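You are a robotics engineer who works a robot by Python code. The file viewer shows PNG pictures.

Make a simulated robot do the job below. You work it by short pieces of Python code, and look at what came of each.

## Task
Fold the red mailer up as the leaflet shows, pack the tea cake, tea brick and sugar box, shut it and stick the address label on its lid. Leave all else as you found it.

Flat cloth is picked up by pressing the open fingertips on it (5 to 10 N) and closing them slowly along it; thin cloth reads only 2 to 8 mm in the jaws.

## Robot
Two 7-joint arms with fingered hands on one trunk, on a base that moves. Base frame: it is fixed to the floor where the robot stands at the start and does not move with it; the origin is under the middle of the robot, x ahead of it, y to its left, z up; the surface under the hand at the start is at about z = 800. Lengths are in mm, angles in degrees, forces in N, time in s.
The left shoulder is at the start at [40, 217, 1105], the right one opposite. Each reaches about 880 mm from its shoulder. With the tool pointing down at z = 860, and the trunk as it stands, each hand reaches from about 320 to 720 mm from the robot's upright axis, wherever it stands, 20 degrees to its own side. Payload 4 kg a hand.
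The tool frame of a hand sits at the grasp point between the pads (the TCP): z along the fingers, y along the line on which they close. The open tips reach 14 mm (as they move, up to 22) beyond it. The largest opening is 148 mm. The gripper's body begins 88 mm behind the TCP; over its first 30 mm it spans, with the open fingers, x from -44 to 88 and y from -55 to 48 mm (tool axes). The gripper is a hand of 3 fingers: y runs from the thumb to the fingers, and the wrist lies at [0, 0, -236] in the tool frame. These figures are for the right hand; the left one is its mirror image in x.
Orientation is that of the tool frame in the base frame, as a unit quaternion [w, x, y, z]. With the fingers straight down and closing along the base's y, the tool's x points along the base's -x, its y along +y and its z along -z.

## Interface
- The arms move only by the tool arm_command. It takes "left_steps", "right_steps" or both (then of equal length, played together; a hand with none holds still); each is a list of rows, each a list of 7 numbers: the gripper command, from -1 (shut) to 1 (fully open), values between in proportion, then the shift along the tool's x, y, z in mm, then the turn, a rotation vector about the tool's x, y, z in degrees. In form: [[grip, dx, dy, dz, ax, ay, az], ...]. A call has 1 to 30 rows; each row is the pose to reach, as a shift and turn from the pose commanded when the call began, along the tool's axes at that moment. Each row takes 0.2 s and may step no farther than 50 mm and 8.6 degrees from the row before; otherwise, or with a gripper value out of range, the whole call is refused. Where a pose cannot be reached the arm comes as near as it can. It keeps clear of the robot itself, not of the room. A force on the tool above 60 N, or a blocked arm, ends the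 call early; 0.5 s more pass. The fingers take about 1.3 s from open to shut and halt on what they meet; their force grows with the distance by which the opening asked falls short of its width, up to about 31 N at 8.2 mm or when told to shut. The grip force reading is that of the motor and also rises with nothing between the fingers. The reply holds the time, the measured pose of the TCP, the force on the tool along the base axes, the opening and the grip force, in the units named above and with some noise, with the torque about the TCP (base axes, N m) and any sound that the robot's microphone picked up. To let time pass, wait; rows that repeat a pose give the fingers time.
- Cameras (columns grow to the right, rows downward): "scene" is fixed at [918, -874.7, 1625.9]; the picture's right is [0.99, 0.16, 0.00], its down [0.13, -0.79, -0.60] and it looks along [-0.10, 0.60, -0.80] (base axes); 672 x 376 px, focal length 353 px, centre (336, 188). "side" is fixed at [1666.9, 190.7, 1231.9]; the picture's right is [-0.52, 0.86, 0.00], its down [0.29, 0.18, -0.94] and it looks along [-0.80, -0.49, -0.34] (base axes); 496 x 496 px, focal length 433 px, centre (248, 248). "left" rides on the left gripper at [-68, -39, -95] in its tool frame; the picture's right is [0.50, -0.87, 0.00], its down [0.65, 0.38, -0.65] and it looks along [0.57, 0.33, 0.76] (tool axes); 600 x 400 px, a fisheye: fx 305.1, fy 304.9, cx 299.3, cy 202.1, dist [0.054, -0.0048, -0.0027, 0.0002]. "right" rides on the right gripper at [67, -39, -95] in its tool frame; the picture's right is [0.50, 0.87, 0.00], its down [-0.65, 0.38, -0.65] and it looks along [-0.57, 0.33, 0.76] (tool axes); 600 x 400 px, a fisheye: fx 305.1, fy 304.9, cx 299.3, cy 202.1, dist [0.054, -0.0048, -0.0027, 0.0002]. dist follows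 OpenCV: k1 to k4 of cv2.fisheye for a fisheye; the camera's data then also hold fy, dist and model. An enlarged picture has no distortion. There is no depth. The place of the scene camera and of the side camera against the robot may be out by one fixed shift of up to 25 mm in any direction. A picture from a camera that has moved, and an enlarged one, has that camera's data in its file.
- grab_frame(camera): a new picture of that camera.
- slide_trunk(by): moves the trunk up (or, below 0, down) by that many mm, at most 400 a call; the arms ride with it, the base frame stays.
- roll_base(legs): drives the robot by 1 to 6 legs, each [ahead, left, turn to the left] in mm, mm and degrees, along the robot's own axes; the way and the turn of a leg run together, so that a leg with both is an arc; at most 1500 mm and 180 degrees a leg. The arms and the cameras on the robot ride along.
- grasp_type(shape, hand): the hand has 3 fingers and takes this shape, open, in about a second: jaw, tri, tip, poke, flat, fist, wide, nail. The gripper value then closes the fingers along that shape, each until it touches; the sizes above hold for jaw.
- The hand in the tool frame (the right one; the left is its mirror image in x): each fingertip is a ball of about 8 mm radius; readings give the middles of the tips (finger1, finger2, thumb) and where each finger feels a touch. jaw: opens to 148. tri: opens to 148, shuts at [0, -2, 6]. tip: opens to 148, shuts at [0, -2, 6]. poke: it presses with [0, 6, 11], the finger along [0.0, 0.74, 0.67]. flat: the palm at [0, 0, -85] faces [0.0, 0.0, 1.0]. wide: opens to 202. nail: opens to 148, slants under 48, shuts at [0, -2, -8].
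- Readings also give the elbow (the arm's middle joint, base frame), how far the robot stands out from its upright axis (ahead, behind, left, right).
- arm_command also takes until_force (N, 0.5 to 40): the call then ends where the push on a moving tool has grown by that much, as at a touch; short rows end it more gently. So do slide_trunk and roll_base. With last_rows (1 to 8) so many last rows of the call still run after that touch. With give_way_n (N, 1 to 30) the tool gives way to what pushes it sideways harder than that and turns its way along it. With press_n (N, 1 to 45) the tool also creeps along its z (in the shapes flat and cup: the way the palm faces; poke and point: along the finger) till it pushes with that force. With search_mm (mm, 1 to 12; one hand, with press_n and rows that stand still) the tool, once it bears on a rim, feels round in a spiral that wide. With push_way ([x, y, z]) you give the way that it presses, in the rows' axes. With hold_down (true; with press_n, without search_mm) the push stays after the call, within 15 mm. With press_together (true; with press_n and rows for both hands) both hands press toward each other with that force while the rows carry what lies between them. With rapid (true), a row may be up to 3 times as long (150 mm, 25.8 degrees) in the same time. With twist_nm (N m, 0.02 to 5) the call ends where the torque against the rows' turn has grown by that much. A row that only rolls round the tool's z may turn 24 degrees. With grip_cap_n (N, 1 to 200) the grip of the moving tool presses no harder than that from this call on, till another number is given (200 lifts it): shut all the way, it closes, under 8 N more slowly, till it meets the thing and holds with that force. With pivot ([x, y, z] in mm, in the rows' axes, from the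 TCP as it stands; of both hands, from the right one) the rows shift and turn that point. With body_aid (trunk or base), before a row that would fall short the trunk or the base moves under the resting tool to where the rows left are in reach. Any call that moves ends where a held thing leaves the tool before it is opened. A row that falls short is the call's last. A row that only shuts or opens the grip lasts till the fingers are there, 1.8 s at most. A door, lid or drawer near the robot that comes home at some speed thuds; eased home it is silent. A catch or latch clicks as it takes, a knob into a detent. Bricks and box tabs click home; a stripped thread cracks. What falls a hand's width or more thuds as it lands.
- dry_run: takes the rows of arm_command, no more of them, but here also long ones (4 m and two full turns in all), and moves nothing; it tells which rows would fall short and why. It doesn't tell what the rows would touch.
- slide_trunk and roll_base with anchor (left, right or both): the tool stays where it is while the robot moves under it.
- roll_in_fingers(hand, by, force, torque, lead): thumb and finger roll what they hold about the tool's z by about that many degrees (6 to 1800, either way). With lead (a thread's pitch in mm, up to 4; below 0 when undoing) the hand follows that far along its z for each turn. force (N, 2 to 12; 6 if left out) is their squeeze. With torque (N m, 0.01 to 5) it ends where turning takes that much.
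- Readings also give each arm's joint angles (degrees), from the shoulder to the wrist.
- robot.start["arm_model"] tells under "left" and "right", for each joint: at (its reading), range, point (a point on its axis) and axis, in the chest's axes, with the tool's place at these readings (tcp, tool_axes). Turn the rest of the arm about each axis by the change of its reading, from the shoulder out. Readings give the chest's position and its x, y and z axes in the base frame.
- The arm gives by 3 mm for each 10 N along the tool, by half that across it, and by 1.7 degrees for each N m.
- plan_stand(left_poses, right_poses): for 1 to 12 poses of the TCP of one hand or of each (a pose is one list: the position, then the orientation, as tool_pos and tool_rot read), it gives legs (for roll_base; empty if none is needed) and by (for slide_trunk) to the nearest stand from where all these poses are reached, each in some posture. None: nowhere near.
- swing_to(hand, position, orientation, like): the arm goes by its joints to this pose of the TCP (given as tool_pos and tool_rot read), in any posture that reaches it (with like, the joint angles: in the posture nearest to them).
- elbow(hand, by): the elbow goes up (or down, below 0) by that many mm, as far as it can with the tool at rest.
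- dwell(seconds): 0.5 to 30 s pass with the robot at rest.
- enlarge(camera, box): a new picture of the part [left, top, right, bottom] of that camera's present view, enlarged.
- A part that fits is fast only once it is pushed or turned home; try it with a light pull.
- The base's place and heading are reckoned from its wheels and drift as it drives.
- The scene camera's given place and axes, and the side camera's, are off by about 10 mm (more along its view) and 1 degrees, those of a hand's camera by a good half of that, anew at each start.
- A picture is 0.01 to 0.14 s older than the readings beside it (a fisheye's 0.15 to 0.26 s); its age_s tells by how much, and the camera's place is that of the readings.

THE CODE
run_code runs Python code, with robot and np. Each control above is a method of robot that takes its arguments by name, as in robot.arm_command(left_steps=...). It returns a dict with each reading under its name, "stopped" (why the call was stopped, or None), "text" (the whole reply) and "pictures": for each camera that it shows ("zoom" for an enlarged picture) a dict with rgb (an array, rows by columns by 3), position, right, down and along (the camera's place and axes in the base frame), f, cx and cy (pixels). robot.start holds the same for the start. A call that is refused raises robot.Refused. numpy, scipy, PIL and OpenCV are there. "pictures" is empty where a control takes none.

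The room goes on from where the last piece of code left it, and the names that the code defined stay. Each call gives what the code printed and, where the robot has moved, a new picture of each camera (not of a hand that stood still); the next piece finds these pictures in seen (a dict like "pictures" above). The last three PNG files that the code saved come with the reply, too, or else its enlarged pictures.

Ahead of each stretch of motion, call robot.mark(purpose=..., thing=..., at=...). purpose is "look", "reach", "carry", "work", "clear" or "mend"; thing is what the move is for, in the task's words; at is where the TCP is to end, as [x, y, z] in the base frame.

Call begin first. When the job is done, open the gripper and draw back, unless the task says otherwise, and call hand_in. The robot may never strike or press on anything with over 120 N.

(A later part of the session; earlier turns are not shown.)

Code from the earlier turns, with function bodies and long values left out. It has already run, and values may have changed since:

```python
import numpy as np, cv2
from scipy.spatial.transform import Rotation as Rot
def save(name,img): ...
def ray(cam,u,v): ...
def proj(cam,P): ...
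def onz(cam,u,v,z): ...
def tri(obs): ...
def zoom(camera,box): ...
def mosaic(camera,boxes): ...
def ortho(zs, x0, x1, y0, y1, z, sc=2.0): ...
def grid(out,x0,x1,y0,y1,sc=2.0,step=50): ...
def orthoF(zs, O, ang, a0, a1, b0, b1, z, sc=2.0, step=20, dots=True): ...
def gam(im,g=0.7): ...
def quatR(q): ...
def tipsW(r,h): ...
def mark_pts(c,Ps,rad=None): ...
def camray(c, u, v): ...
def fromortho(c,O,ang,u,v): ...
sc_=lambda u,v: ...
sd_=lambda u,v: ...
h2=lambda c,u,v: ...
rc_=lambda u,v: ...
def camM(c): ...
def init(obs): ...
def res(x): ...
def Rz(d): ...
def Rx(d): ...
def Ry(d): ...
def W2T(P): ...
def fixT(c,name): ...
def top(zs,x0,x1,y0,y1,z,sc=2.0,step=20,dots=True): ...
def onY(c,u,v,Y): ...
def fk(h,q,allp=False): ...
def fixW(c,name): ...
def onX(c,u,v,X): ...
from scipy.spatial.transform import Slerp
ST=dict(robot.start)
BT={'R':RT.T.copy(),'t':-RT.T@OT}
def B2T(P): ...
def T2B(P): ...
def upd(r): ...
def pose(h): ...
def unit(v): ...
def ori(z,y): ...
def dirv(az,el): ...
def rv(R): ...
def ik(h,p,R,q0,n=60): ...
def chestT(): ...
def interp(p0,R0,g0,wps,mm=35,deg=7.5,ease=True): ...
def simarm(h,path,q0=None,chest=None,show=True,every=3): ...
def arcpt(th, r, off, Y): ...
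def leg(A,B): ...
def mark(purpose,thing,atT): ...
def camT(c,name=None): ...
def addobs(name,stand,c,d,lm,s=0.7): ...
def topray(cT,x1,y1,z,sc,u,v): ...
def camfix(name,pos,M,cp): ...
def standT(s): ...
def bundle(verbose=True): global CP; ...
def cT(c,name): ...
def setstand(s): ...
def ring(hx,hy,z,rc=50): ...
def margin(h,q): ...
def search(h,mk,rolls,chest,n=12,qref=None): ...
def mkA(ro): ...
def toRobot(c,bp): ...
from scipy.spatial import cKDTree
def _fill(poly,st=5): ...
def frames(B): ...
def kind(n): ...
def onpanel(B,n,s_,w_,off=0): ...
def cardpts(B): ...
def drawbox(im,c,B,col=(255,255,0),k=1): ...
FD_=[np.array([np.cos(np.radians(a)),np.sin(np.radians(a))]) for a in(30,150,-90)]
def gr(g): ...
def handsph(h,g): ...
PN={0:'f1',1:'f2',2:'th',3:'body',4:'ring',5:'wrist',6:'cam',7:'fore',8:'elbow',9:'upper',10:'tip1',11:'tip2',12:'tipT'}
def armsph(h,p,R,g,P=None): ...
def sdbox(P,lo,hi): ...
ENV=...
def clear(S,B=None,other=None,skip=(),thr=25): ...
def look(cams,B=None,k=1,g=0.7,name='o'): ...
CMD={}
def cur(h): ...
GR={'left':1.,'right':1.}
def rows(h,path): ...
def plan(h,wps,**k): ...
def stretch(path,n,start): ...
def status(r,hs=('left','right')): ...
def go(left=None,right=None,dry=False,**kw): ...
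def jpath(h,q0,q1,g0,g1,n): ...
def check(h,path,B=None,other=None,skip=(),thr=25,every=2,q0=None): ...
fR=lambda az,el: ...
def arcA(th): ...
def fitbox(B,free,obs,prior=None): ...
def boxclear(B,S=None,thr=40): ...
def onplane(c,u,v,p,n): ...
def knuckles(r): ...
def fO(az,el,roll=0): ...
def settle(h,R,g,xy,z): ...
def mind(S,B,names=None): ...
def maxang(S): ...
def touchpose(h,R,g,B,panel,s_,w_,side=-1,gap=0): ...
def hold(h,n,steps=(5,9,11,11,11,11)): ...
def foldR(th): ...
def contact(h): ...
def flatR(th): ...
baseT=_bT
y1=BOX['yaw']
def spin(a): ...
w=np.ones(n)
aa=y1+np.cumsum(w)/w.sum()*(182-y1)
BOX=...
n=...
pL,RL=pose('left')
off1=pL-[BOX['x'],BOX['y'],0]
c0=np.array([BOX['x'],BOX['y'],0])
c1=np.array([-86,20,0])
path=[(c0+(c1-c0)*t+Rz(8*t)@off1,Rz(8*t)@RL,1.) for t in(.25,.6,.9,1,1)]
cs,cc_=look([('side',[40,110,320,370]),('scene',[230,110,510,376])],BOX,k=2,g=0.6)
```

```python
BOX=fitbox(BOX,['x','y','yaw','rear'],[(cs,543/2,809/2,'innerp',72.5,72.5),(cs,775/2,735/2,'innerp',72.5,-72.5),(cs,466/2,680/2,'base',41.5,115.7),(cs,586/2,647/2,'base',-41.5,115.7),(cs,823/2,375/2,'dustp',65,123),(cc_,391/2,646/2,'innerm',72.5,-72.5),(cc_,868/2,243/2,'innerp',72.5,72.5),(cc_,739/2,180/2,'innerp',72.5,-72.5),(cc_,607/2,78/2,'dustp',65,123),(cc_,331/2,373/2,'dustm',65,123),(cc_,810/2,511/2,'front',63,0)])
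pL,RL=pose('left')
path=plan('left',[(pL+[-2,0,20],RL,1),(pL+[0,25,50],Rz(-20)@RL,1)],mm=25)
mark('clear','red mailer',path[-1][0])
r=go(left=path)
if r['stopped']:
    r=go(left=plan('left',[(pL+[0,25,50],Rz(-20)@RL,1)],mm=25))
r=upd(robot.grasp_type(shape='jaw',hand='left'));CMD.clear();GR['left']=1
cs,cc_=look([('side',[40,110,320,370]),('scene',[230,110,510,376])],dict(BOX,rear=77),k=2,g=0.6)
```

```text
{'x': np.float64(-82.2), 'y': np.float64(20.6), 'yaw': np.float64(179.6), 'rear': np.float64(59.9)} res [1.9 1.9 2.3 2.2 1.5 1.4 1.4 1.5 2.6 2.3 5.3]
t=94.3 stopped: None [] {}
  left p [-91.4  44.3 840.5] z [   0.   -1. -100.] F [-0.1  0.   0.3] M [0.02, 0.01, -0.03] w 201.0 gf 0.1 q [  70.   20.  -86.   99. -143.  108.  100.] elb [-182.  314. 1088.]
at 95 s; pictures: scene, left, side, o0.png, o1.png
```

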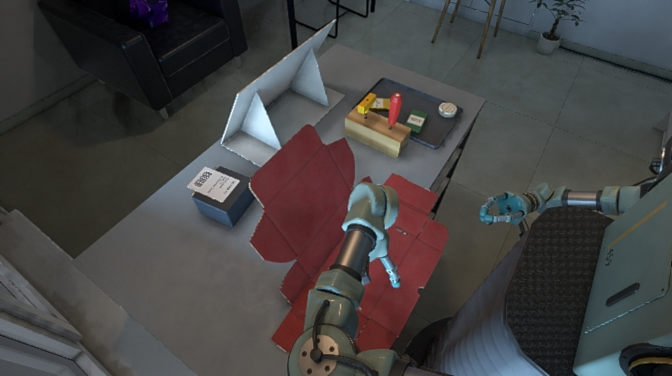

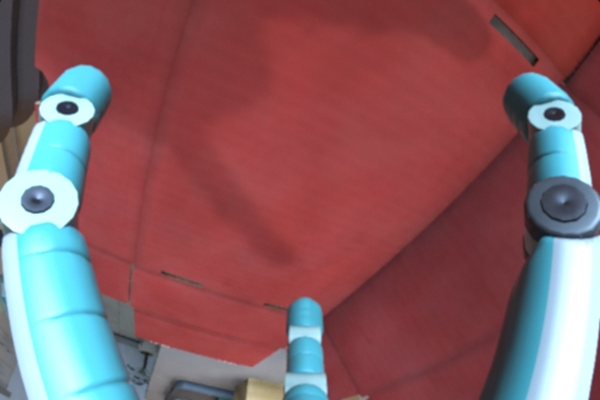

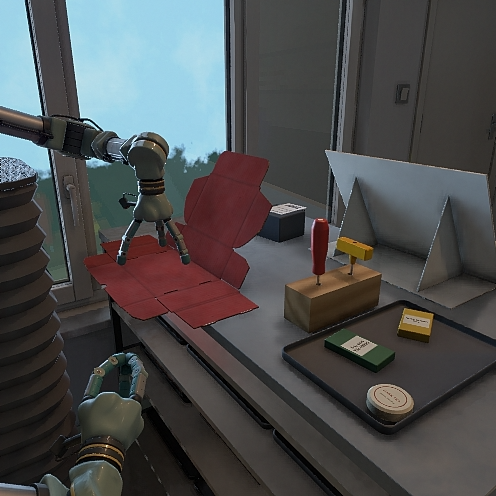

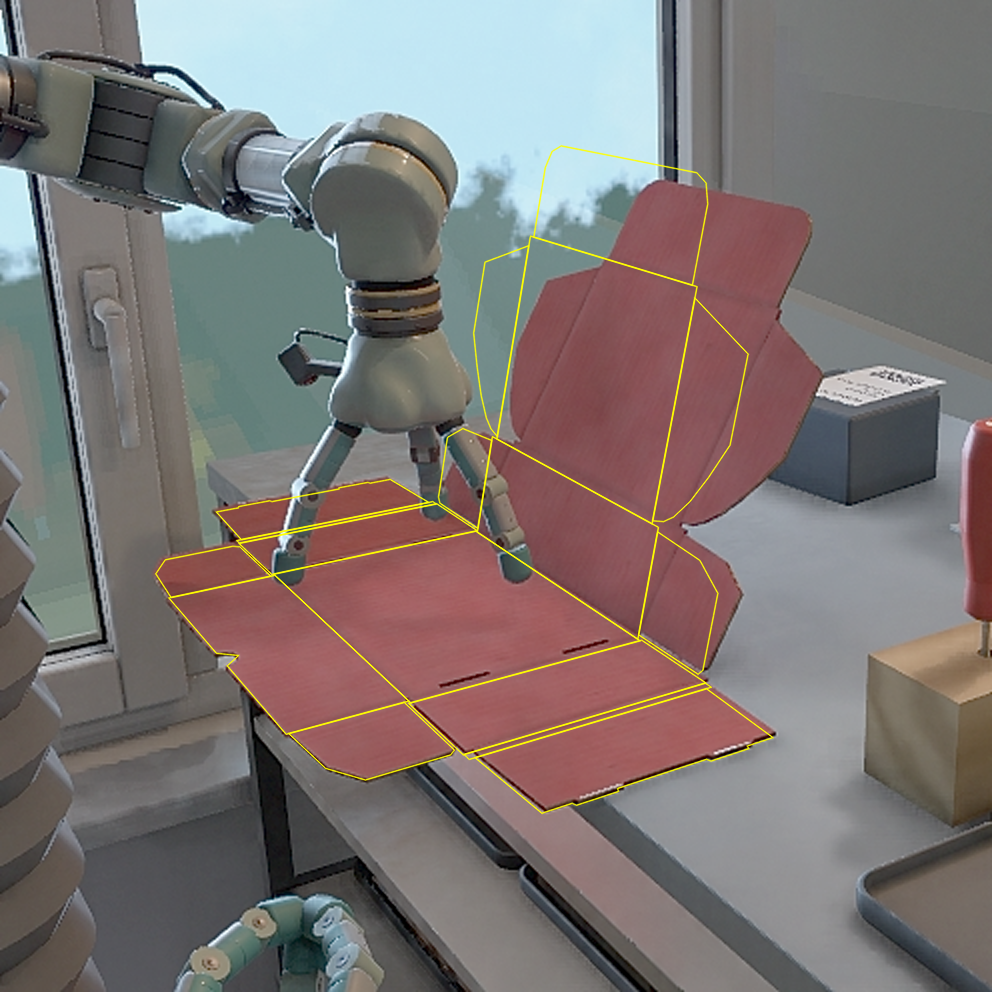

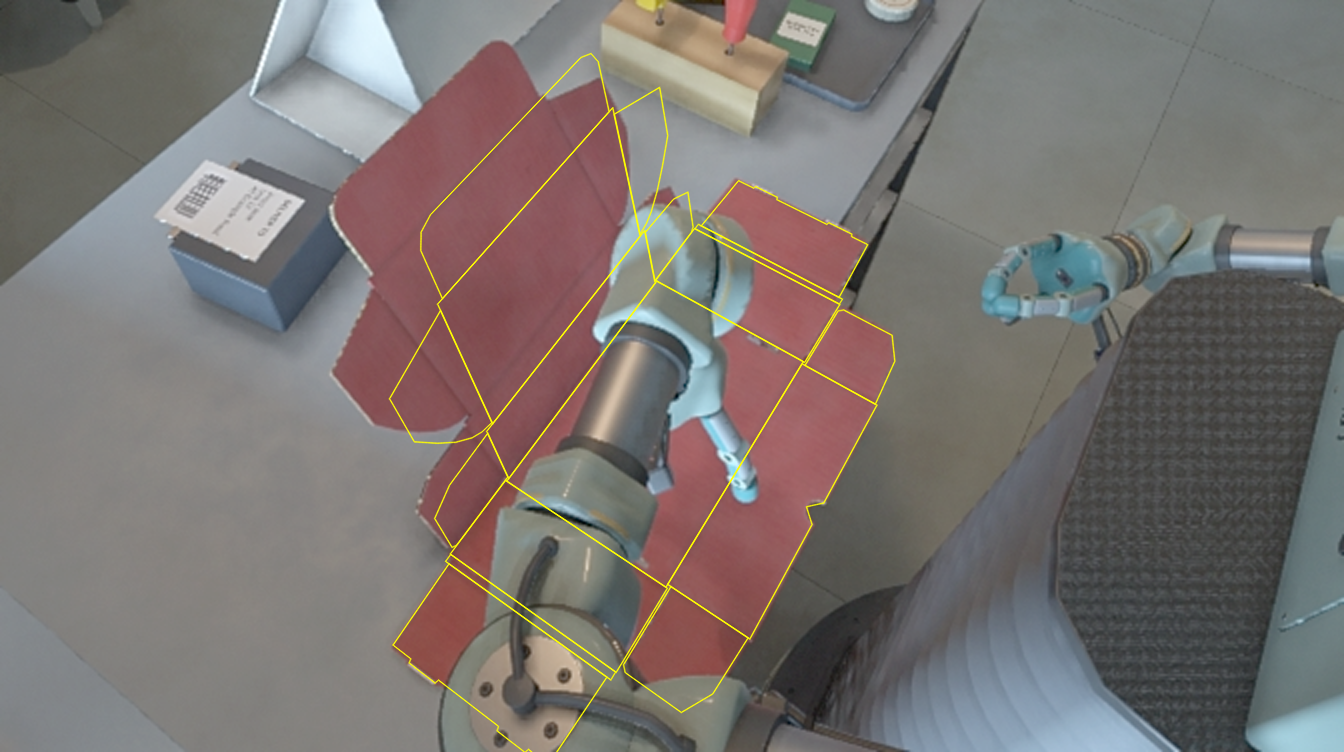

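```python
def colsd(P):
    b=baseT();Q=(P-[b[0],b[1],0])@Rz(b[2]);q=np.abs(Q[:,:2])-[207-75,140-75]
    d=np.linalg.norm(np.maximum(q,0),axis=1)+np.minimum(q.max(1),0)-75;return np.where(Q[:,2]<ST['chest position'][2]-190,d,999)
_clear0=clear
def clear(S,B=None,other=None,skip=(),thr=25):
    s=_clear0(S,B,other,skip,thr);d=colsd(S[:,:3])-S[:,3];i=d.argmin()
    return s+(' column/%s:%.0f'%(PN[int(S[i,4])],d[i]) if d[i]<thr else '')
ENV['window']=([-2000,575,0],[2000,700,2500]);ENV['handle']=([-185,520,800],[-130,700,960])
pL,RL,_=cur('left');print(np.degrees(np.arctan2(-RL[1,1],-RL[0,1])))
for ro in(60,-60,180):
  for el in(-30,-50):
    RLh=fO(-80,el,ro);pLh,part=settle('left',RLh,-1,[0,0],799);pLh[:2]=onpanel(BOX,'base',-12,-55)[:2]
    path=plan('left',[(pLh+[0,10,35],Slerp([0,1],Rot.from_matrix([RL,RLh]))(0.75).as_matrix(),-1),(pLh+[0,0,10],RLh,-1)])
    o=simarm('left',path,show=False);SL=armsph('left',pLh,RLh,-1,o[-1][2])
    print(ro,el,len(path),o[-1][0].round(),max(a[1] for a in o).round(),o[-1][2][3].round(),clear(SL,dict(BOX,front=135),thr=15),'|',clear(SL,dict(BOX,front=90,rear=90),thr=15))
```

```text
56.689590985434094
60 -30 10 [ 35.  41. -51.  96. -96.  57.  47.] 0.0 [-331.  440.  981.] front/f2:-9 sidem/cam:-4 earFm/body:-3 table/cam:-1 stripm/cam:-1 innerm/cam:3 | sidem/cam:-4 table/cam:-1 stripm/cam:-1 innerm/cam:3
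60 -50 7 [  47.   40.  -64.  100. -119.   67.   68.] 0.0 [-287.  429. 1013.] front/f2:-10 base/th:-4 table/f2:-1 earFm/cam:1 | base/th:-4 table/f2:-1
-60 -30 17 [  23.   29.  -27.   93. -117.   79.  157.] 0.0 [-363.  380.  915.] earFm/body:-11 front/th:-5 base/th:-4 table/f1:-1 sidem/f1:14 | base/th:-4 table/f1:-1 front/cam:8 earFm/cam:11 sidem/f1:14
-60 -50 16 [  30.   27.  -32.  100. -143.   97.  169.] 0.0 [-325.  366.  931.] front/th:-10 base/f1:-4 table/f1:-1 earFm/th:1 | base/f1:-4 table/f1:-1
180 -30 21 [  86.   36. -139.   93. -130.  -28.   34.] 0.0 [-211.  416. 1163.] earFm/body:-11 front/f1:-5 base/f1:-4 table/f1:-1 sidem/f2:14 | dustm/cam:-13 base/f1:-4 table/f1:-1 lid/cam:4 earRm/cam:13 rear/cam:13 sidem/f2:14
180 -50 20 [  72.   42. -102.  100.  -97.   38.  -41.] 0.0 [-240.  439. 1113.] front/f1:-10 base/f2:-4 table/f1:-1 earFm/f1:1 | lid/cam:-19 dustm/cam:-13 base/f2:-4 table/f1:-1
at 95 s; pictures: none, as the robot has not moved
```

```python
Tf=[cKDTree(np.vstack([q for n,q in cardpts(dict(BOX,front=a,rear=70)).items() if n in('front','earFm','earFp','rear','lid','dustm','earRm','tuck')])) for a in(90,105,120,135)]
out=[]
for bx in(-15,-22,-28):
 for ro in(20,35,50,65,80):
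  for el in(-50,-60,-70):
   for az in(-80,-95,-110):
    R=fO(az,el,ro);p,part=settle('left',R,-1,[0,0],800);p[:2]=onpanel(BOX,'base',bx,-45)[:2];S=armsph('left',p,R,-1)
    out.append((round(min((t.query(S[:,:3])[0]-S[:,3]-1.5).min() for t in Tf)),bx,ro,el,az,part))
for bx in(-15,-22,-28): print(sorted([o for o in out if o[1]==bx],reverse=True)[:5])
def foldF(th,w=45):
    R=fO(np.interp(th,[0,70,100,135],[70,70,72,72]),np.interp(th,[0,70,95,135],[22,8,-1,-17]))
    Bt=dict(BOX,front=th);p,part=touchpose('right',R,-1,Bt,'front',np.interp(th,[0,90,135],[58,60,56]),w,gap=-4);return p,R,-1
ths=[0,10,20,35,50,65,80,95,110,122,135]
p0,R0,_=foldF(0)
pathR=plan('right',[(p0+[-20,-70,-18],R0,-1),(p0+[0,0,-14],R0,-1)])
oR=check('right',pathR,BOX,thr=30)
_=check('right',[foldF(t) for t in ths],[dict(BOX,front=t) for t in ths],q0=oR[-1][0],every=1,thr=30)
```

```text
[(13, -15, 65, -60, -110, 'f2'), (12, -15, 65, -70, -110, 'tip2'), (11, -15, 80, -50, -95, 'f2'), (10, -15, 80, -60, -95, 'f2'), (10, -15, 50, -50, -110, 'th')]
[(17, -22, 80, -60, -95, 'f2'), (15, -22, 80, -70, -95, 'f2'), (15, -22, 65, -70, -110, 'tip2'), (13, -22, 50, -60, -110, 'th'), (12, -22, 50, -70, -110, 'tipT')]
[(14, -28, 65, -70, -95, 'tip2'), (13, -28, 80, -70, -95, 'f2'), (12, -28, 80, -60, -95, 'f2'), (12, -28, 65, -60, -95, 'f2'), (12, -28, 35, -60, -110, 'th')]
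0 [-280. -260.  785.] [-24.  36.  -6.  78. -51.  91.  19.] elb [-605. -428.  920.]  
2 [-253. -197.  773.] [-15.  30. -13.  74. -55.  91.  19.] elb [-567. -396.  890.]  
4 [-228. -133.  767.] [ -7.  24. -19.  68. -58.  93.  18.] elb [-527. -358.  868.]  earFp/f2:13
6 [-207.  -69.  766.] [ -2.  18. -23.  64. -60.  91.  18.] elb [-495. -318.  854.]  front/f1:13 earFp/f2:15 base/f2:26 sidep/f2:27
8 [-194.  -22.  770.] [ -0.  13. -24.  64. -61.  86.  21.] elb [-486. -289.  847.]  front/f2:10 base/f2:15 earFp/body:21 sidep/f2:29
0 [-194.  -22.  784.] [ -1.  14. -23.  69. -61.  83.  24.] elb [-494. -294.  848.]  front/f2:-4 base/f2:6 earFp/body:7 sidep/f2:19
1 [-237.   -7.  794.] [ -9.  15. -23.  81. -62.  75.  29.] elb [-542. -300.  850.]  front/f2:-4 earFp/f2:18 column/cam:-7
2 [-236.   -8.  804.] [-10.  16. -23.  86. -62.  71.  34.] elb [-548. -308.  852.]  front/f2:-4 earFp/f2:17 column/cam:-7
3 [-231.   -8.  818.] [-11.  18. -23.  92. -64.  64.  42.] elb [-551. -321.  856.]  front/f2:-4 earFp/f2:15 column/cam:-4
4 [-223.   25.  830.] [ -9.  17. -26.  97. -68.  55.  51.] elb [-544. -312.  853.]  front/f2:-4 earFp/body:25 column/cam:3
5 [-212.   25.  838.] [ -8.  19. -28. 101. -71.  50.  59.] elb [-533. -324.  856.]  front/f2:-4 earFp/body:23 column/cam:14
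6 [-198.   23.  842.] [ -4.  23. -30. 104. -75.  44.  70.] elb [-513. -343.  861.]  front/f2:-4 earFp/body:19 base/body:29 column/cam:26
7 [-184.   21.  841.] [  0.  26. -34. 106. -81.  40.  82.] elb [-486. -364.  871.]  front/f2:-4 earFp/body:13 base/th:18 sidep/body:23
8 [-168.  -14.  845.] [  4.  33. -36. 109. -86.  38.  93.] elb [-464. -403.  894.]  front/f2:-4 earFp/body:6 base/th:9 sidep/body:18
9 [-157.  -15.  840.] [  9.  35. -40. 109. -93.  37. 104.] elb [-442. -414.  904.]  front/f2:-4 base/th:0 earFp/body:6 sidep/body:16
10 [-123.  -12.  870.] [  19.   37.  -43.  112. -106.   40.  124.] elb [-394. -420.  925.]  front/th:-4 earFp/body:16 base/th:29
at 95 s; pictures: none, as the robot has not moved
```

```python
def kn(g,fi,j):  # tool-frame centre of finger fi's point j (1,2 knuckles; 3 tip)
    K=knuckles(gr(g))[j];return np.array([FD_[fi][0]*K[0],FD_[fi][1]*K[0],K[1]])
def foldF(th,w=25):
    R=fO(np.interp(th,[0,70,100,135],[68,66,68,68]),np.interp(th,[0,70,95,135],[25,10,-3,-22]),np.interp(th,[0,70,135],[SG*-28,0,SG*22]))
    c=onpanel(dict(BOX,front=th),'front',np.interp(th,[0,90,135],[58,60,62]),w,-7.5);return c-R@kn(-1,1,2),R,-1
for SG in(1,-1): print(SG,(foldF(0)[1]@kn(-1,1,2)))
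SG=1 if (fO(68,25,-28)@kn(-1,1,2))[2]>(fO(68,25,28)@kn(-1,1,2))[2] else -1
RLh=fO(-105,-60,65);pLh,part=settle('left',RLh,-1,[0,0],800);pLh[:2]=onpanel(BOX,'base',-15,-42)[:2]
pathL=plan('left',[(pLh+[-3,0,25],Slerp([0,1],Rot.from_matrix([RL,RLh]))(0.75).as_matrix(),-1),(pLh+[0,0,10],RLh,-1)]);oL=check('left',pathL,BOX)
SL=armsph('left',pLh,RLh,-1,oL[-1][2]);print([clear(SL,dict(BOX,front=a),skip=('base','table')) for a in range(100,141,5)])
p0,R0,_=foldF(0)
pathR=plan('right',[(p0+[-15,-70,-22],R0,-1),(p0+[0,0,-16],R0,-1)])
oR=check('right',pathR,BOX,thr=30)
_=check('right',[foldF(t) for t in ths],[dict(BOX,front=t) for t in ths],SL,q0=oR[-1][0],every=1,thr=30)
```

```text
1 [  7.5 -18.   17.7]
-1 [ 22.  -14.3  -1.4]
0 [-88.  47. 841.] [  70.   21.  -85.   98. -142.  105.   96.] elb [-185.  321. 1087.]  base/tipT:20 front/tip2:22 table/tipT:23
2 [-80.  56. 841.] [  68.   26.  -82.   99. -136.   97.   83.] elb [-198.  351. 1080.]  base/tipT:18 table/tipT:21
4 [-73.  61. 841.] [  65.   30.  -79.   97. -129.   90.   67.] elb [-211.  372. 1073.]  base/tipT:20 table/tipT:23
6 [-69.  62. 839.] [  63.   31.  -77.   92. -119.   85.   49.] elb [-220.  382. 1066.]  base/f2:21 table/tip2:24
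8 [-67.  62. 826.] [  61.   31.  -76.   87. -113.   82.   34.] elb [-224.  382. 1056.]  base/f2:7 table/f2:10
['rear/th:25', 'rear/th:25', 'rear/th:25', 'rear/th:25', 'rear/th:25', 'front/f2:22 rear/th:25', 'front/f2:17 earFm/f2:25 rear/th:25', 'front/f2:11 earFm/f2:22 rear/th:25', 'front/f2:6 earFm/f2:20 rear/th:25']
0 [-285. -259.  783.] [-24.  35.  -6.  78. -51.  91.  16.] elb [-610. -424.  919.]  
2 [-271. -194.  767.] [-18.  28. -10.  74. -56.  93.   6.] elb [-587. -382.  887.]  
4 [-257. -129.  758.] [-12.  21. -15.  69. -61.  95.  -4.] elb [-558. -340.  863.]  earFp/f2:21
6 [-243.  -64.  754.] [ -7.  14. -19.  63. -65.  97. -15.] elb [-525. -297.  848.]  front/f2:18 earFp/f2:20 column/cam:23
8 [-229.    1.  759.] [ -4.   8. -21.  62. -66.  91. -14.] elb [-512. -256.  841.]  front/f2:14
9 [-226.   15.  760.] [ -4.   6. -21.  62. -66.  90. -14.] elb [-510. -248.  840.]  front/f2:12 column/fore:29
0 [-226.   15.  776.] [ -6.   7. -20.  68. -66.  86.  -9.] elb [-522. -252.  841.]  front/f2:-4 earFp/body:28 column/fore:30
1 [-228.   14.  787.] [ -8.   8. -20.  75. -66.  80.   1.] elb [-537. -260.  842.]  front/f2:-4 earFp/body:28 column/cam:26
2 [-229.   14.  798.] [-10.   9. -20.  81. -67.  75.  10.] elb [-548. -267.  844.]  front/f2:-4 earFp/body:28 column/cam:19
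3 [-226.   13.  814.] [-12.  11. -20.  89. -68.  67.  25.] elb [-558. -280.  847.]  front/f2:-4 earFp/body:28 column/cam:13
4 [-219.   13.  828.] [-12.  14. -21.  95. -69.  59.  39.] elb [-560. -293.  850.]  front/f2:-4 earFp/body:27 column/cam:11
5 [-209.   12.  840.] [-11.  16. -22. 101. -71.  52.  54.] elb [-554. -307.  853.]  front/f2:-4 earFp/body:25 column/cam:14
6 [-197.   11.  848.] [ -8.  21. -26. 106. -78.  43.  75.] elb [-534. -337.  860.]  front/f2:-4 earFp/body:21 column/cam:21
7 [-183.   10.  852.] [ -2.  28. -33. 112. -90.  35. 102.] elb [-498. -373.  874.]  front/f2:-4 earFp/body:17 base/th:27
8 [-168.    9.  853.] [   4.   31.  -37.  115. -107.   34.  130.] elb [-466. -390.  886.]  front/f2:-4 earFp/body:18 base/th:21
9 [-156.    9.  851.] [   7.   31.  -37.  116. -121.   41.  145.] elb [-448. -388.  888.]  front/f2:-4 base/th:17 earFp/body:21
10 [-144.    9.  845.] [  11.   30.  -38.  117. -131.   49.  157.] elb [-429. -381.  889.]  front/f2:-4 base/th:12 earFp/body:25
at 95 s; pictures: none, as the robot has not moved
```

```python
def foldF(th,w=25):
    R=fO(np.interp(th,[0,70,100,135],[68,66,69,70]),np.interp(th,[0,70,95,135],[25,10,-2,-18]),np.interp(th,[0,70,135],[SG*-28,0,SG*16]))
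    c=onpanel(dict(BOX,front=th),'front',np.interp(th,[0,90,135],[58,60,62]),w,-7.5);return c-R@kn(-1,1,2),R,-1
mark('reach','red mailer front wall',pathR[-1][0])
r=go(left=pathL,right=pathR)
mark('work','red mailer',pLh)
r=hold('left',22,steps=(5,9,11,11,11))
cs,cr_=look([('side',[40,130,280,370]),('right',None)],BOX,k=2,g=0.6)
```

```text
t=99.2 stopped: None [] {}
  left p [-66.1  65.  825.2] z [-13. -49. -86.] F [ 0.4 -1.2  0.4] M [-0.02, -0.02, 0.03] w 0.0 gf 31.3 q [  61.   32.  -76.   89. -113.   82.   35.] elb [-227.  387. 1055.]
  right p [-229.2   15.8  758.8] z [34. 84. 43.] F [ 0.2 -1.   0. ] M [0.04, -0.0, -0.02] w 0.1 gf 30.9 q [ -3.  11. -32.  63. -53.  85. -18.] elb [-506. -275.  839.]
t=100.3 stopped: None [] {}
  left p [-65.5  65.3 817.6] z [-12. -50. -86.] F [-3.4  3.2 24.2] M [-0.01, 0.06, -0.03] w 0.0 gf 30.8 q [  60.   32.  -76.   87. -112.   81.   34.] elb [-225.  384. 1051.]
['left_mean force: [0.87, -4.62, 27.16]', 'left_still pressing with: 22', 'left_fingertips: [[-4.2, 3.0, 5.2], [4.9, 2.8, 7.1], [0.2, -4.8, 3.8]]', 'right_mean force: [0.15, 0.02, 0.12]', 'right_fingertips: [[5.3, 3.3, 6.1], [-5.9, 4.3, 6.2], [-0.3, -4.8, 4.2]]']
at 100 s; pictures: scene, right, left, side, o0.png, o1.png
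```

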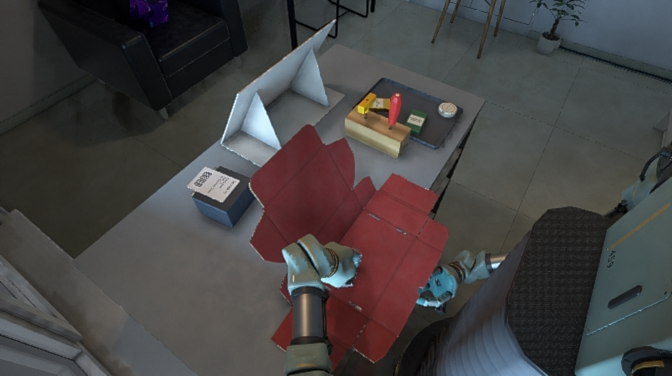

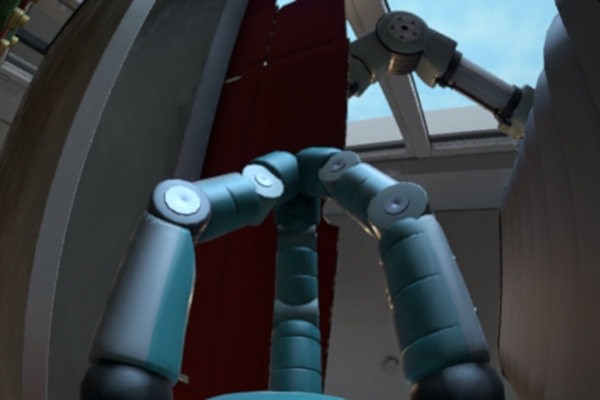

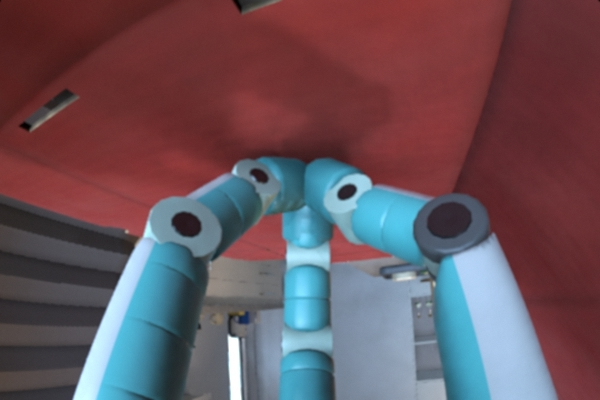

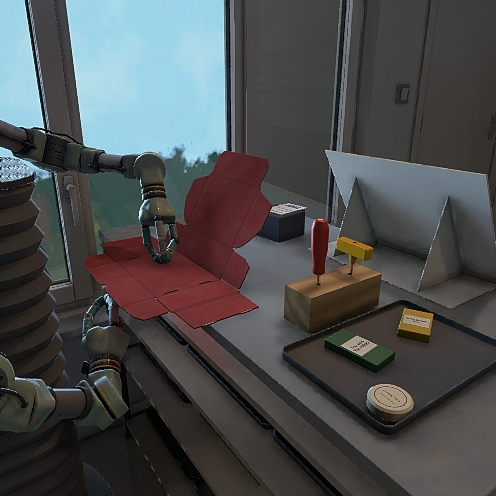

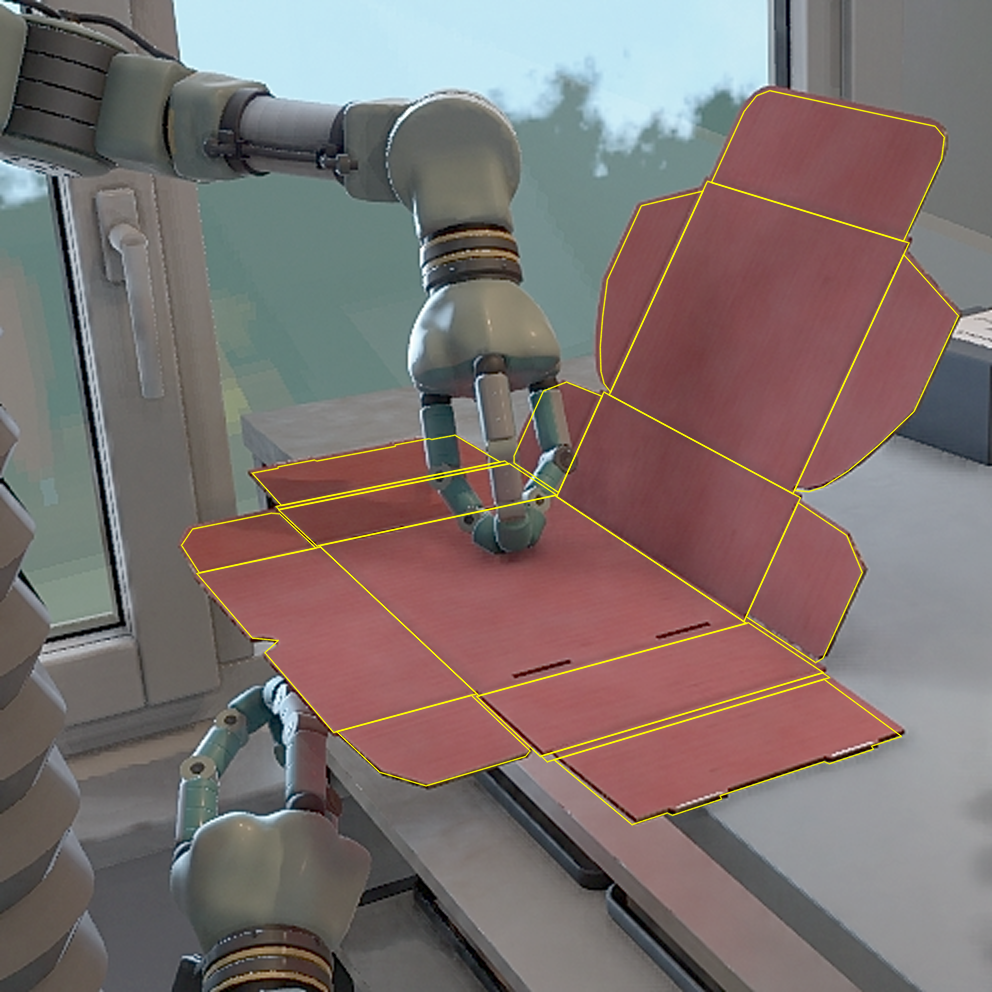

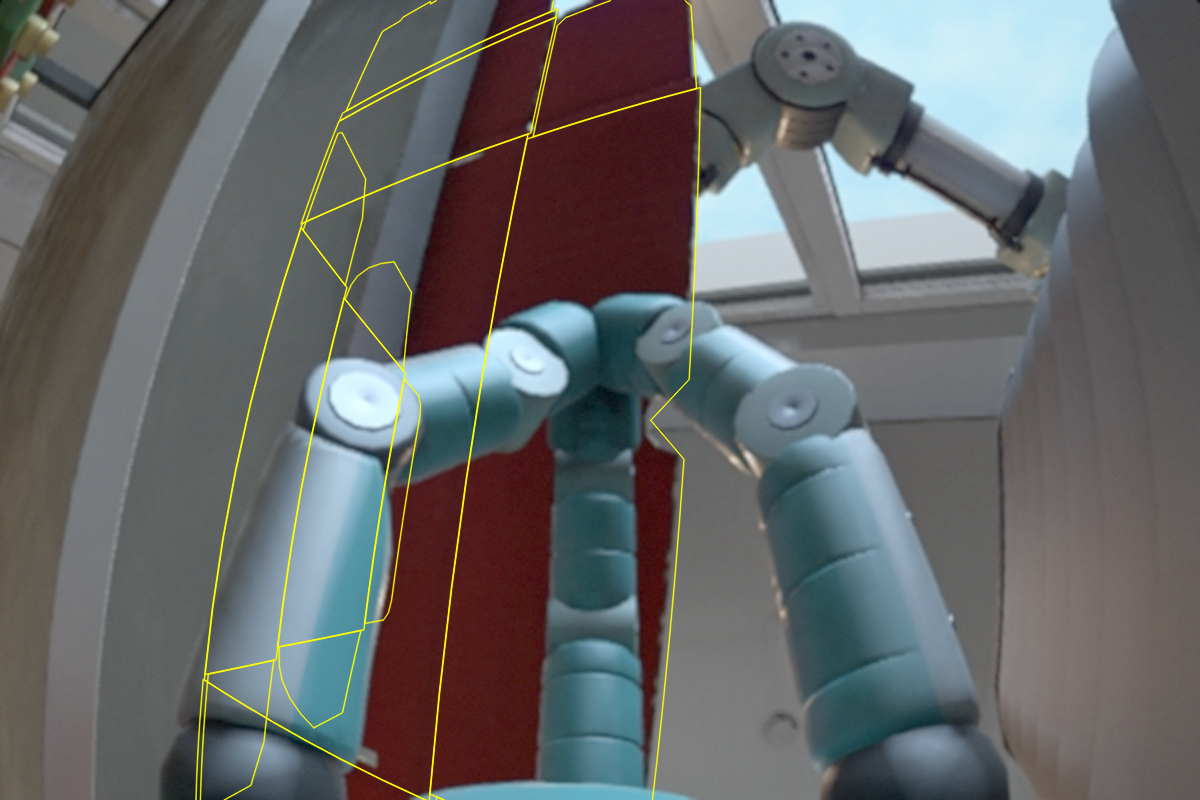

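```python
path=plan('right',[foldF(t) for t in(0,15,30,45,60,75,90,105,122)],mm=11,deg=5)
mark('work','red mailer front wall',foldF(135)[0])
r=go(right=path);status(r,['left'])
cs,cc_=look([('side',[40,130,280,370]),('scene',[230,110,510,376])],dict(BOX,front=122),k=2,g=0.6)
```

```text
t=103.7 stopped: None [] {'right_touch': [None, [-26.9, 10.6, -4.8], None]}
  right p [-159.6   10.2  852.1] z [ 34.  92. -21.] F [-3.6  1.4  0.1] M [-0.03, -0.06, -0.04] w 0.1 gf 31.3 q [ 37.  45. -83. 115. -38.  -3.  96.] elb [-342. -454.  983.]
t=103.7 stopped: None [] {'right_touch': [None, [-26.9, 10.6, -4.8], None]}
  left p [-65.2  64.3 817. ] z [-12. -50. -86.] F [-0.   1.1 21.6] M [-0.05, -0.01, -0.04] w 0.0 gf 30.8 q [  60.   32.  -76.   87. -113.   81.   34.] elb [-225.  384. 1051.]
at 104 s; pictures: scene, right, side, o0.png, o1.png
```

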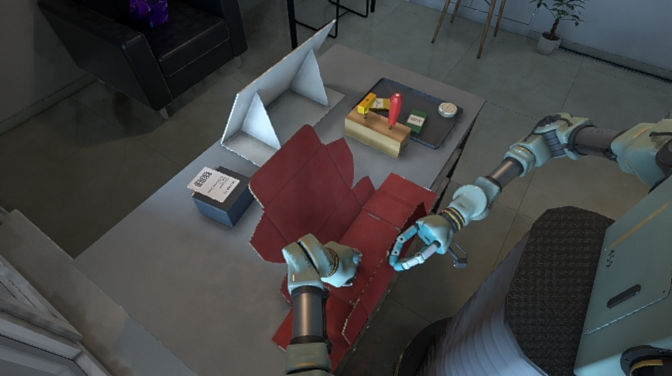

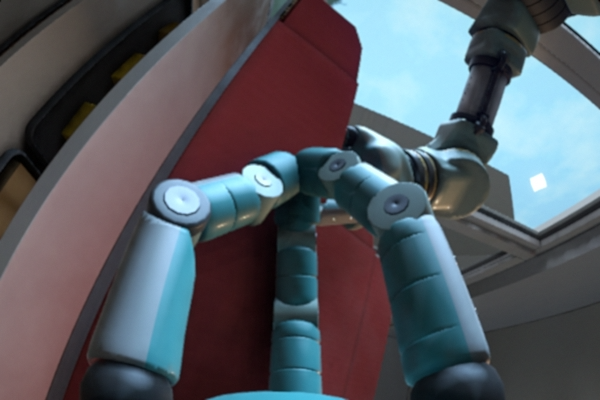

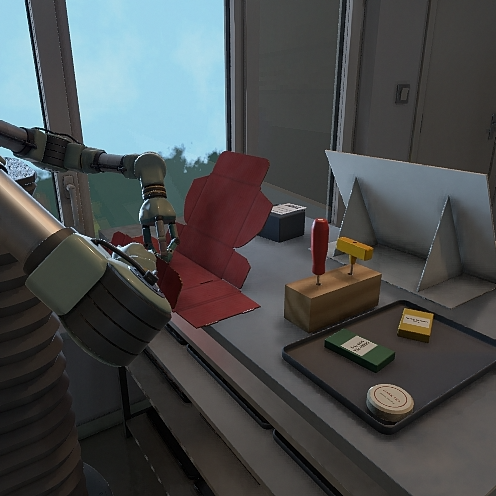

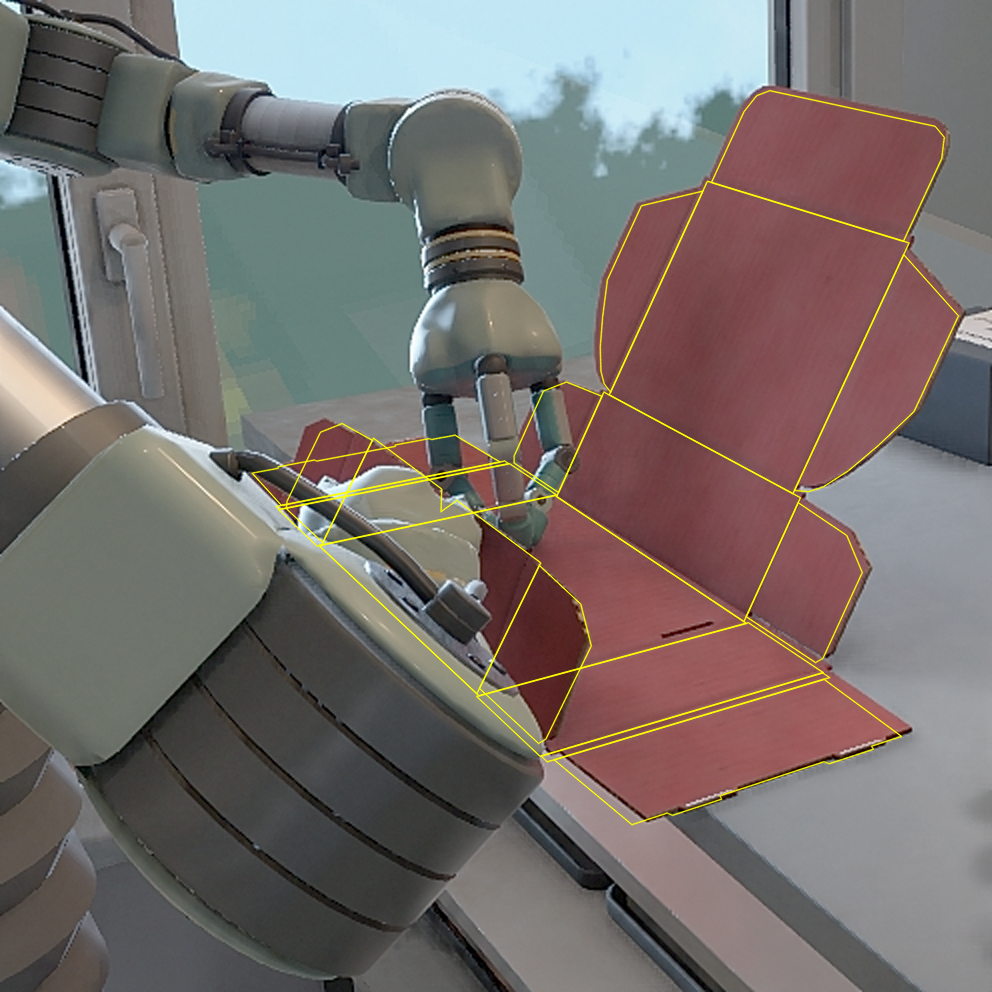

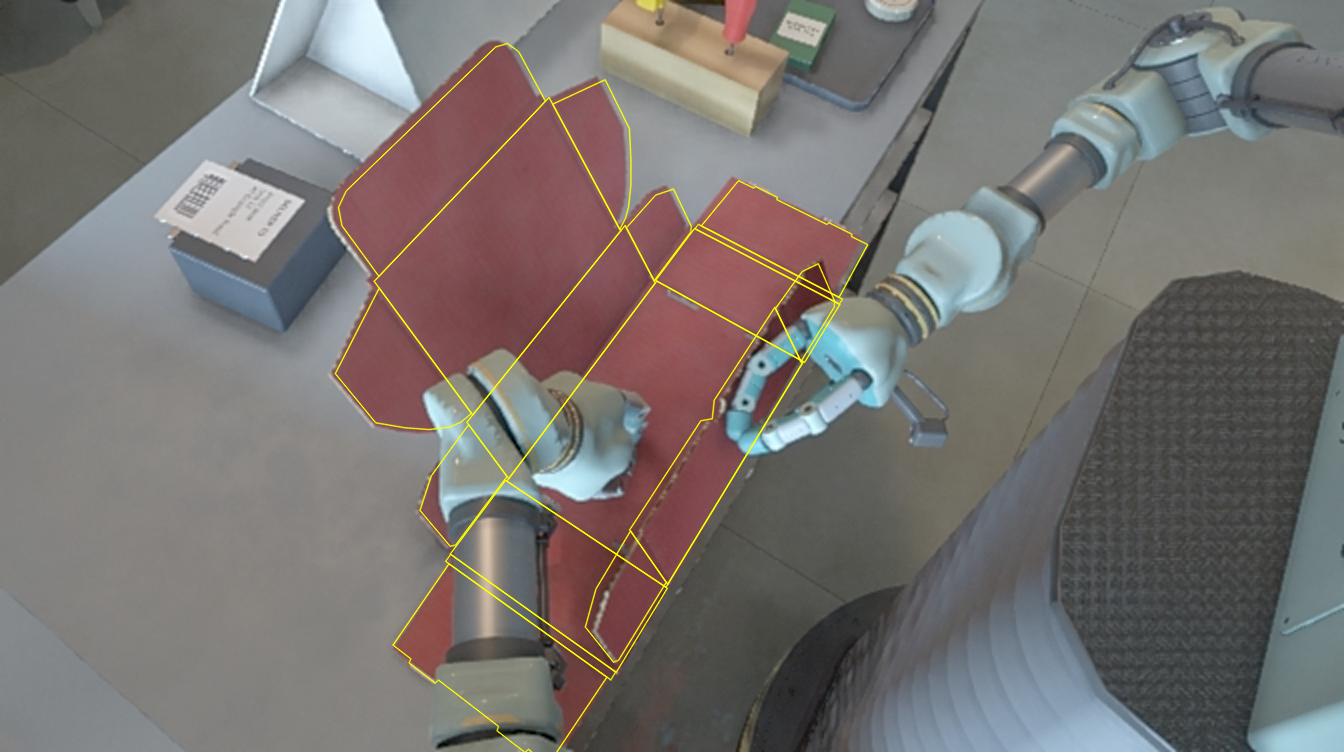

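```python
BOX.update(x=-79.3,yaw=180.2)
p,R,_=cur('right');Re=fO(70,-22,SG*16)
def kF(th,R): return onpanel(dict(BOX,front=th),'front',61,25,-7.5)-R@kn(-1,1,2)
path=plan('right',[(kF(125,fO(70,-17,SG*14)),fO(70,-17,SG*14),-1),(kF(135,Re),Re,-1),(kF(146,Re),Re,-1)],mm=5,ease=False)
r=go(right=path,until_force=6)
r=upd(robot.dwell(seconds=2));print(np.round(BT['R']@np.array(r['right_mean force']),2),pose('right')[0],ST.get('right_touch'))
cs,cc_=look([('left',None),('scene',[300,180,480,350])],dict(BOX,front=135),k=2,g=0.6)
```

```text
t=105.8 stopped: stopped in row 6 (right hand): the force on the tool changed by as much as was asked; the commanded pose now lies on the row's line, as far along as the tool got [] {'right_touch': [None, [-26.1, 8.8, -4.0], None]}
  right p [-141.4    8.8  841.2] z [ 31.  88. -37.] F [-3.  -0.5  1.1] M [-0.03, -0.01, -0.03] w 0.1 gf 31.2 q [  56.   44. -103.  115.  -24.  -12.  101.] elb [-277. -445. 1041.]
[-3.2  0.7  2.3] [-141.3    8.7  840.9] [None, [-25.1, 8.8, -4.5], None]
at 108 s; pictures: scene, right, side, o0.png, o1.png
```

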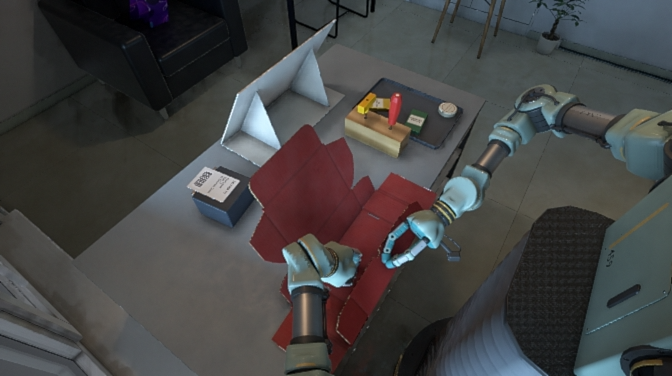

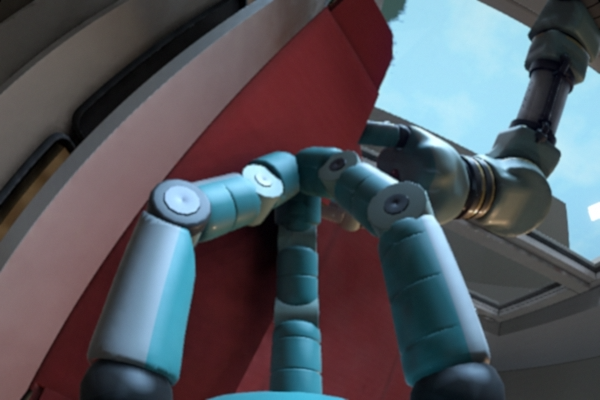

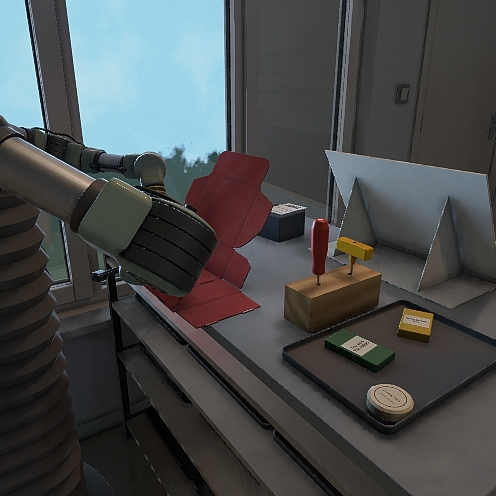

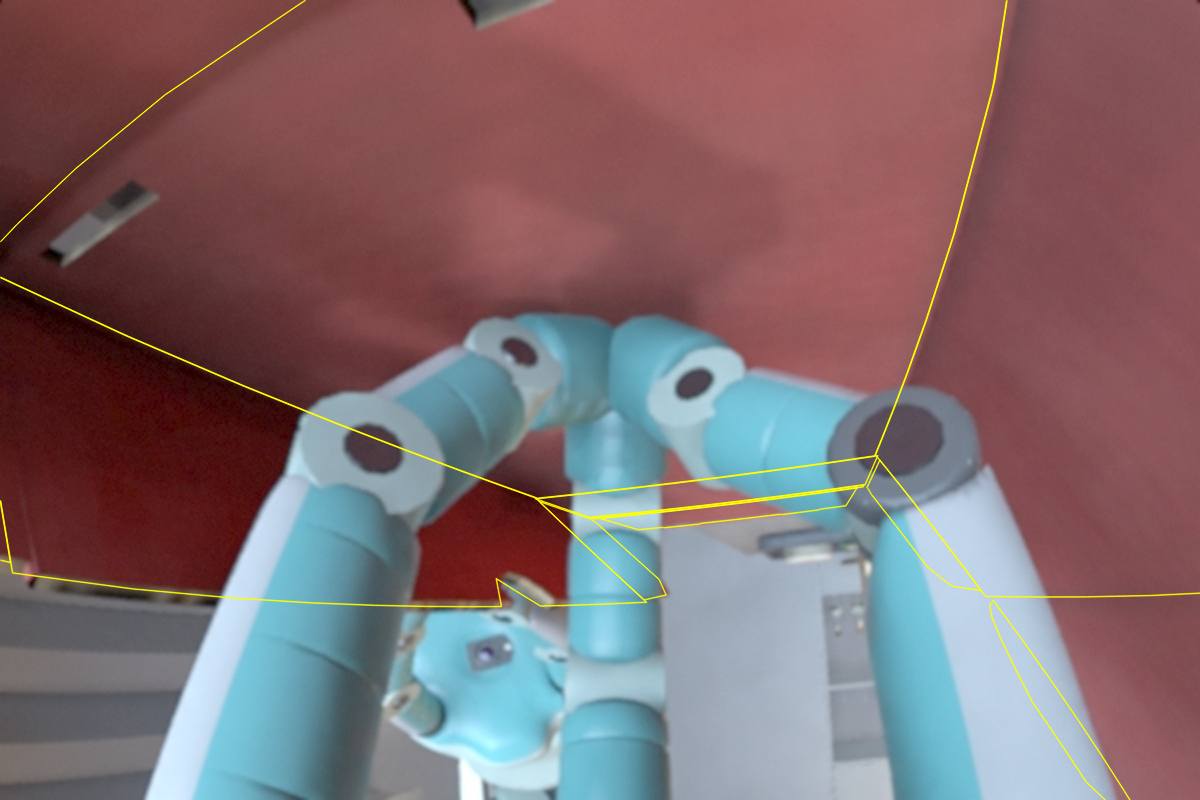

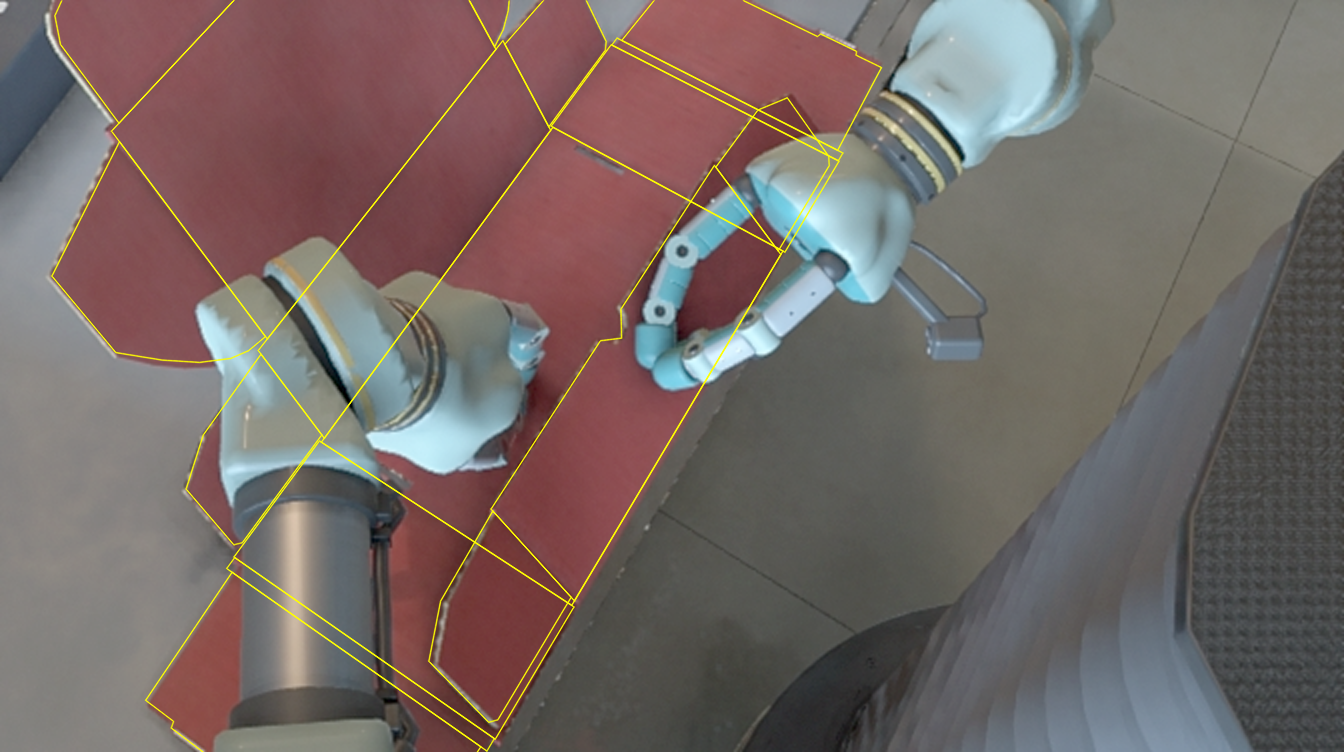

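```python
n135=frames(dict(BOX,front=135))['front'][3]
for d in(4,6,10):
    r=upd(robot.dwell(seconds=d));F=BT['R']@np.array(r['right_mean force']);print(ST['clock'],np.round(F,2),round(F@n135,2),pose('right')[0])
```

```text
111.8 [-3.2  0.7  2.2] -3.81 [-141.3    8.7  840.9]
117.8 [-3.3  0.8  2.2] -3.93 [-141.3    8.7  840.9]
127.8 [-3.2  0.8  2.1] -3.79 [-141.3    8.7  840.8]
at 128 s; pictures: scene, side
```

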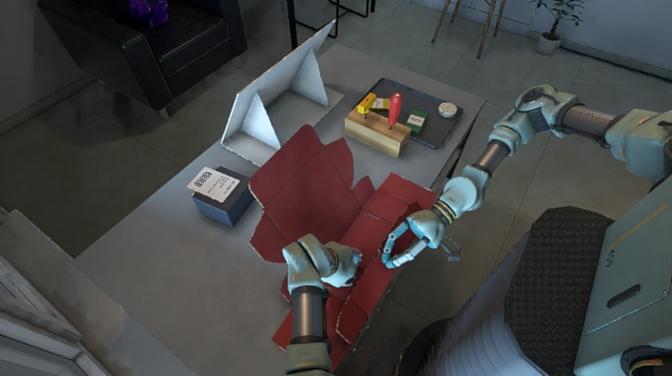

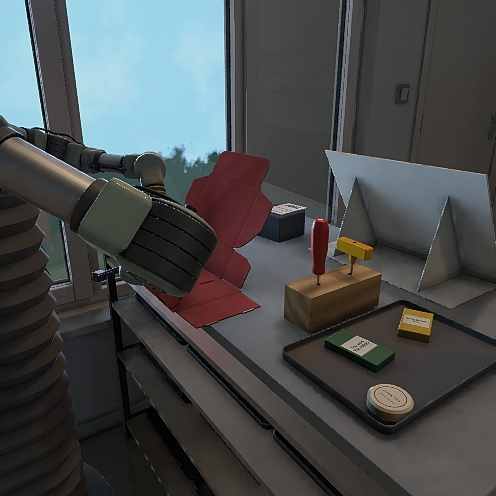

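```python
r=upd(robot.dwell(seconds=25));F=BT['R']@np.array(r['right_mean force']);print(ST['clock'],np.round(F,2),round(F@n135,2))
CMD.clear()
Rb=fO(70,-22,SG*16)
path=plan('right',[(kF(115,Rb)+[0,0,3],Rb,-1),(kF(90,Rb)+[0,-10,3],Rb,-1),(kF(60,Rb)+[-8,-45,10],Rb,-1),([-232,-110,870],Rb,-1)],mm=16)
_=check('right',path,dict(BOX,front=70),every=3)
mark('clear','red mailer front wall',path[-1][0])
r=go(right=path)
cs,cc_,cr_=look([('left',None),('scene',[300,180,480,350]),('right',None)],dict(BOX,front=80),k=2,g=0.6)
```

```text
152.8 [-3.2  0.8  2.2] -3.81
0 [-148.    8.  848.] [  57.   44. -103.  116.  -23.  -13.  101.] elb [-280. -448. 1045.]  front/body:-14 earFp/body:-13 base/th:14
3 [-188.   -4.  858.] [  57.   48. -107.  124.  -22.  -20.  101.] elb [-295. -466. 1052.]  front/tip2:-9 earFp/body:3
6 [-223.  -34.  853.] [  51.   54. -105.  129.  -28.  -18.  100.] elb [-333. -494. 1050.]  front/f2:4 earFp/f2:15 column/cam:-1
9 [-230.  -72.  858.] [  47.   61. -100.  129.  -34.  -10.  100.] elb [-370. -522. 1064.]  front/f2:12 earFp/f2:13 column/cam:15
12 [-232. -110.  870.] [ 41.  68. -92. 130. -39.  -1. 100.] elb [-407. -545. 1083.]  earFp/f2:18 front/f2:24
t=156.5 stopped: None [] {}
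  right p [-231.1 -110.4  869.7] z [ 32.  87. -38.] F [ 0.9 -0.2 -0.8] M [-0.01, 0.0, -0.03] w 0.1 gf 31.2 q [ 44.  68. -94. 131. -33.  -3.  95.] elb [-402. -547. 1088.]
at 156 s; pictures: scene, right, side, o0.png, o1.png, o2.png
```

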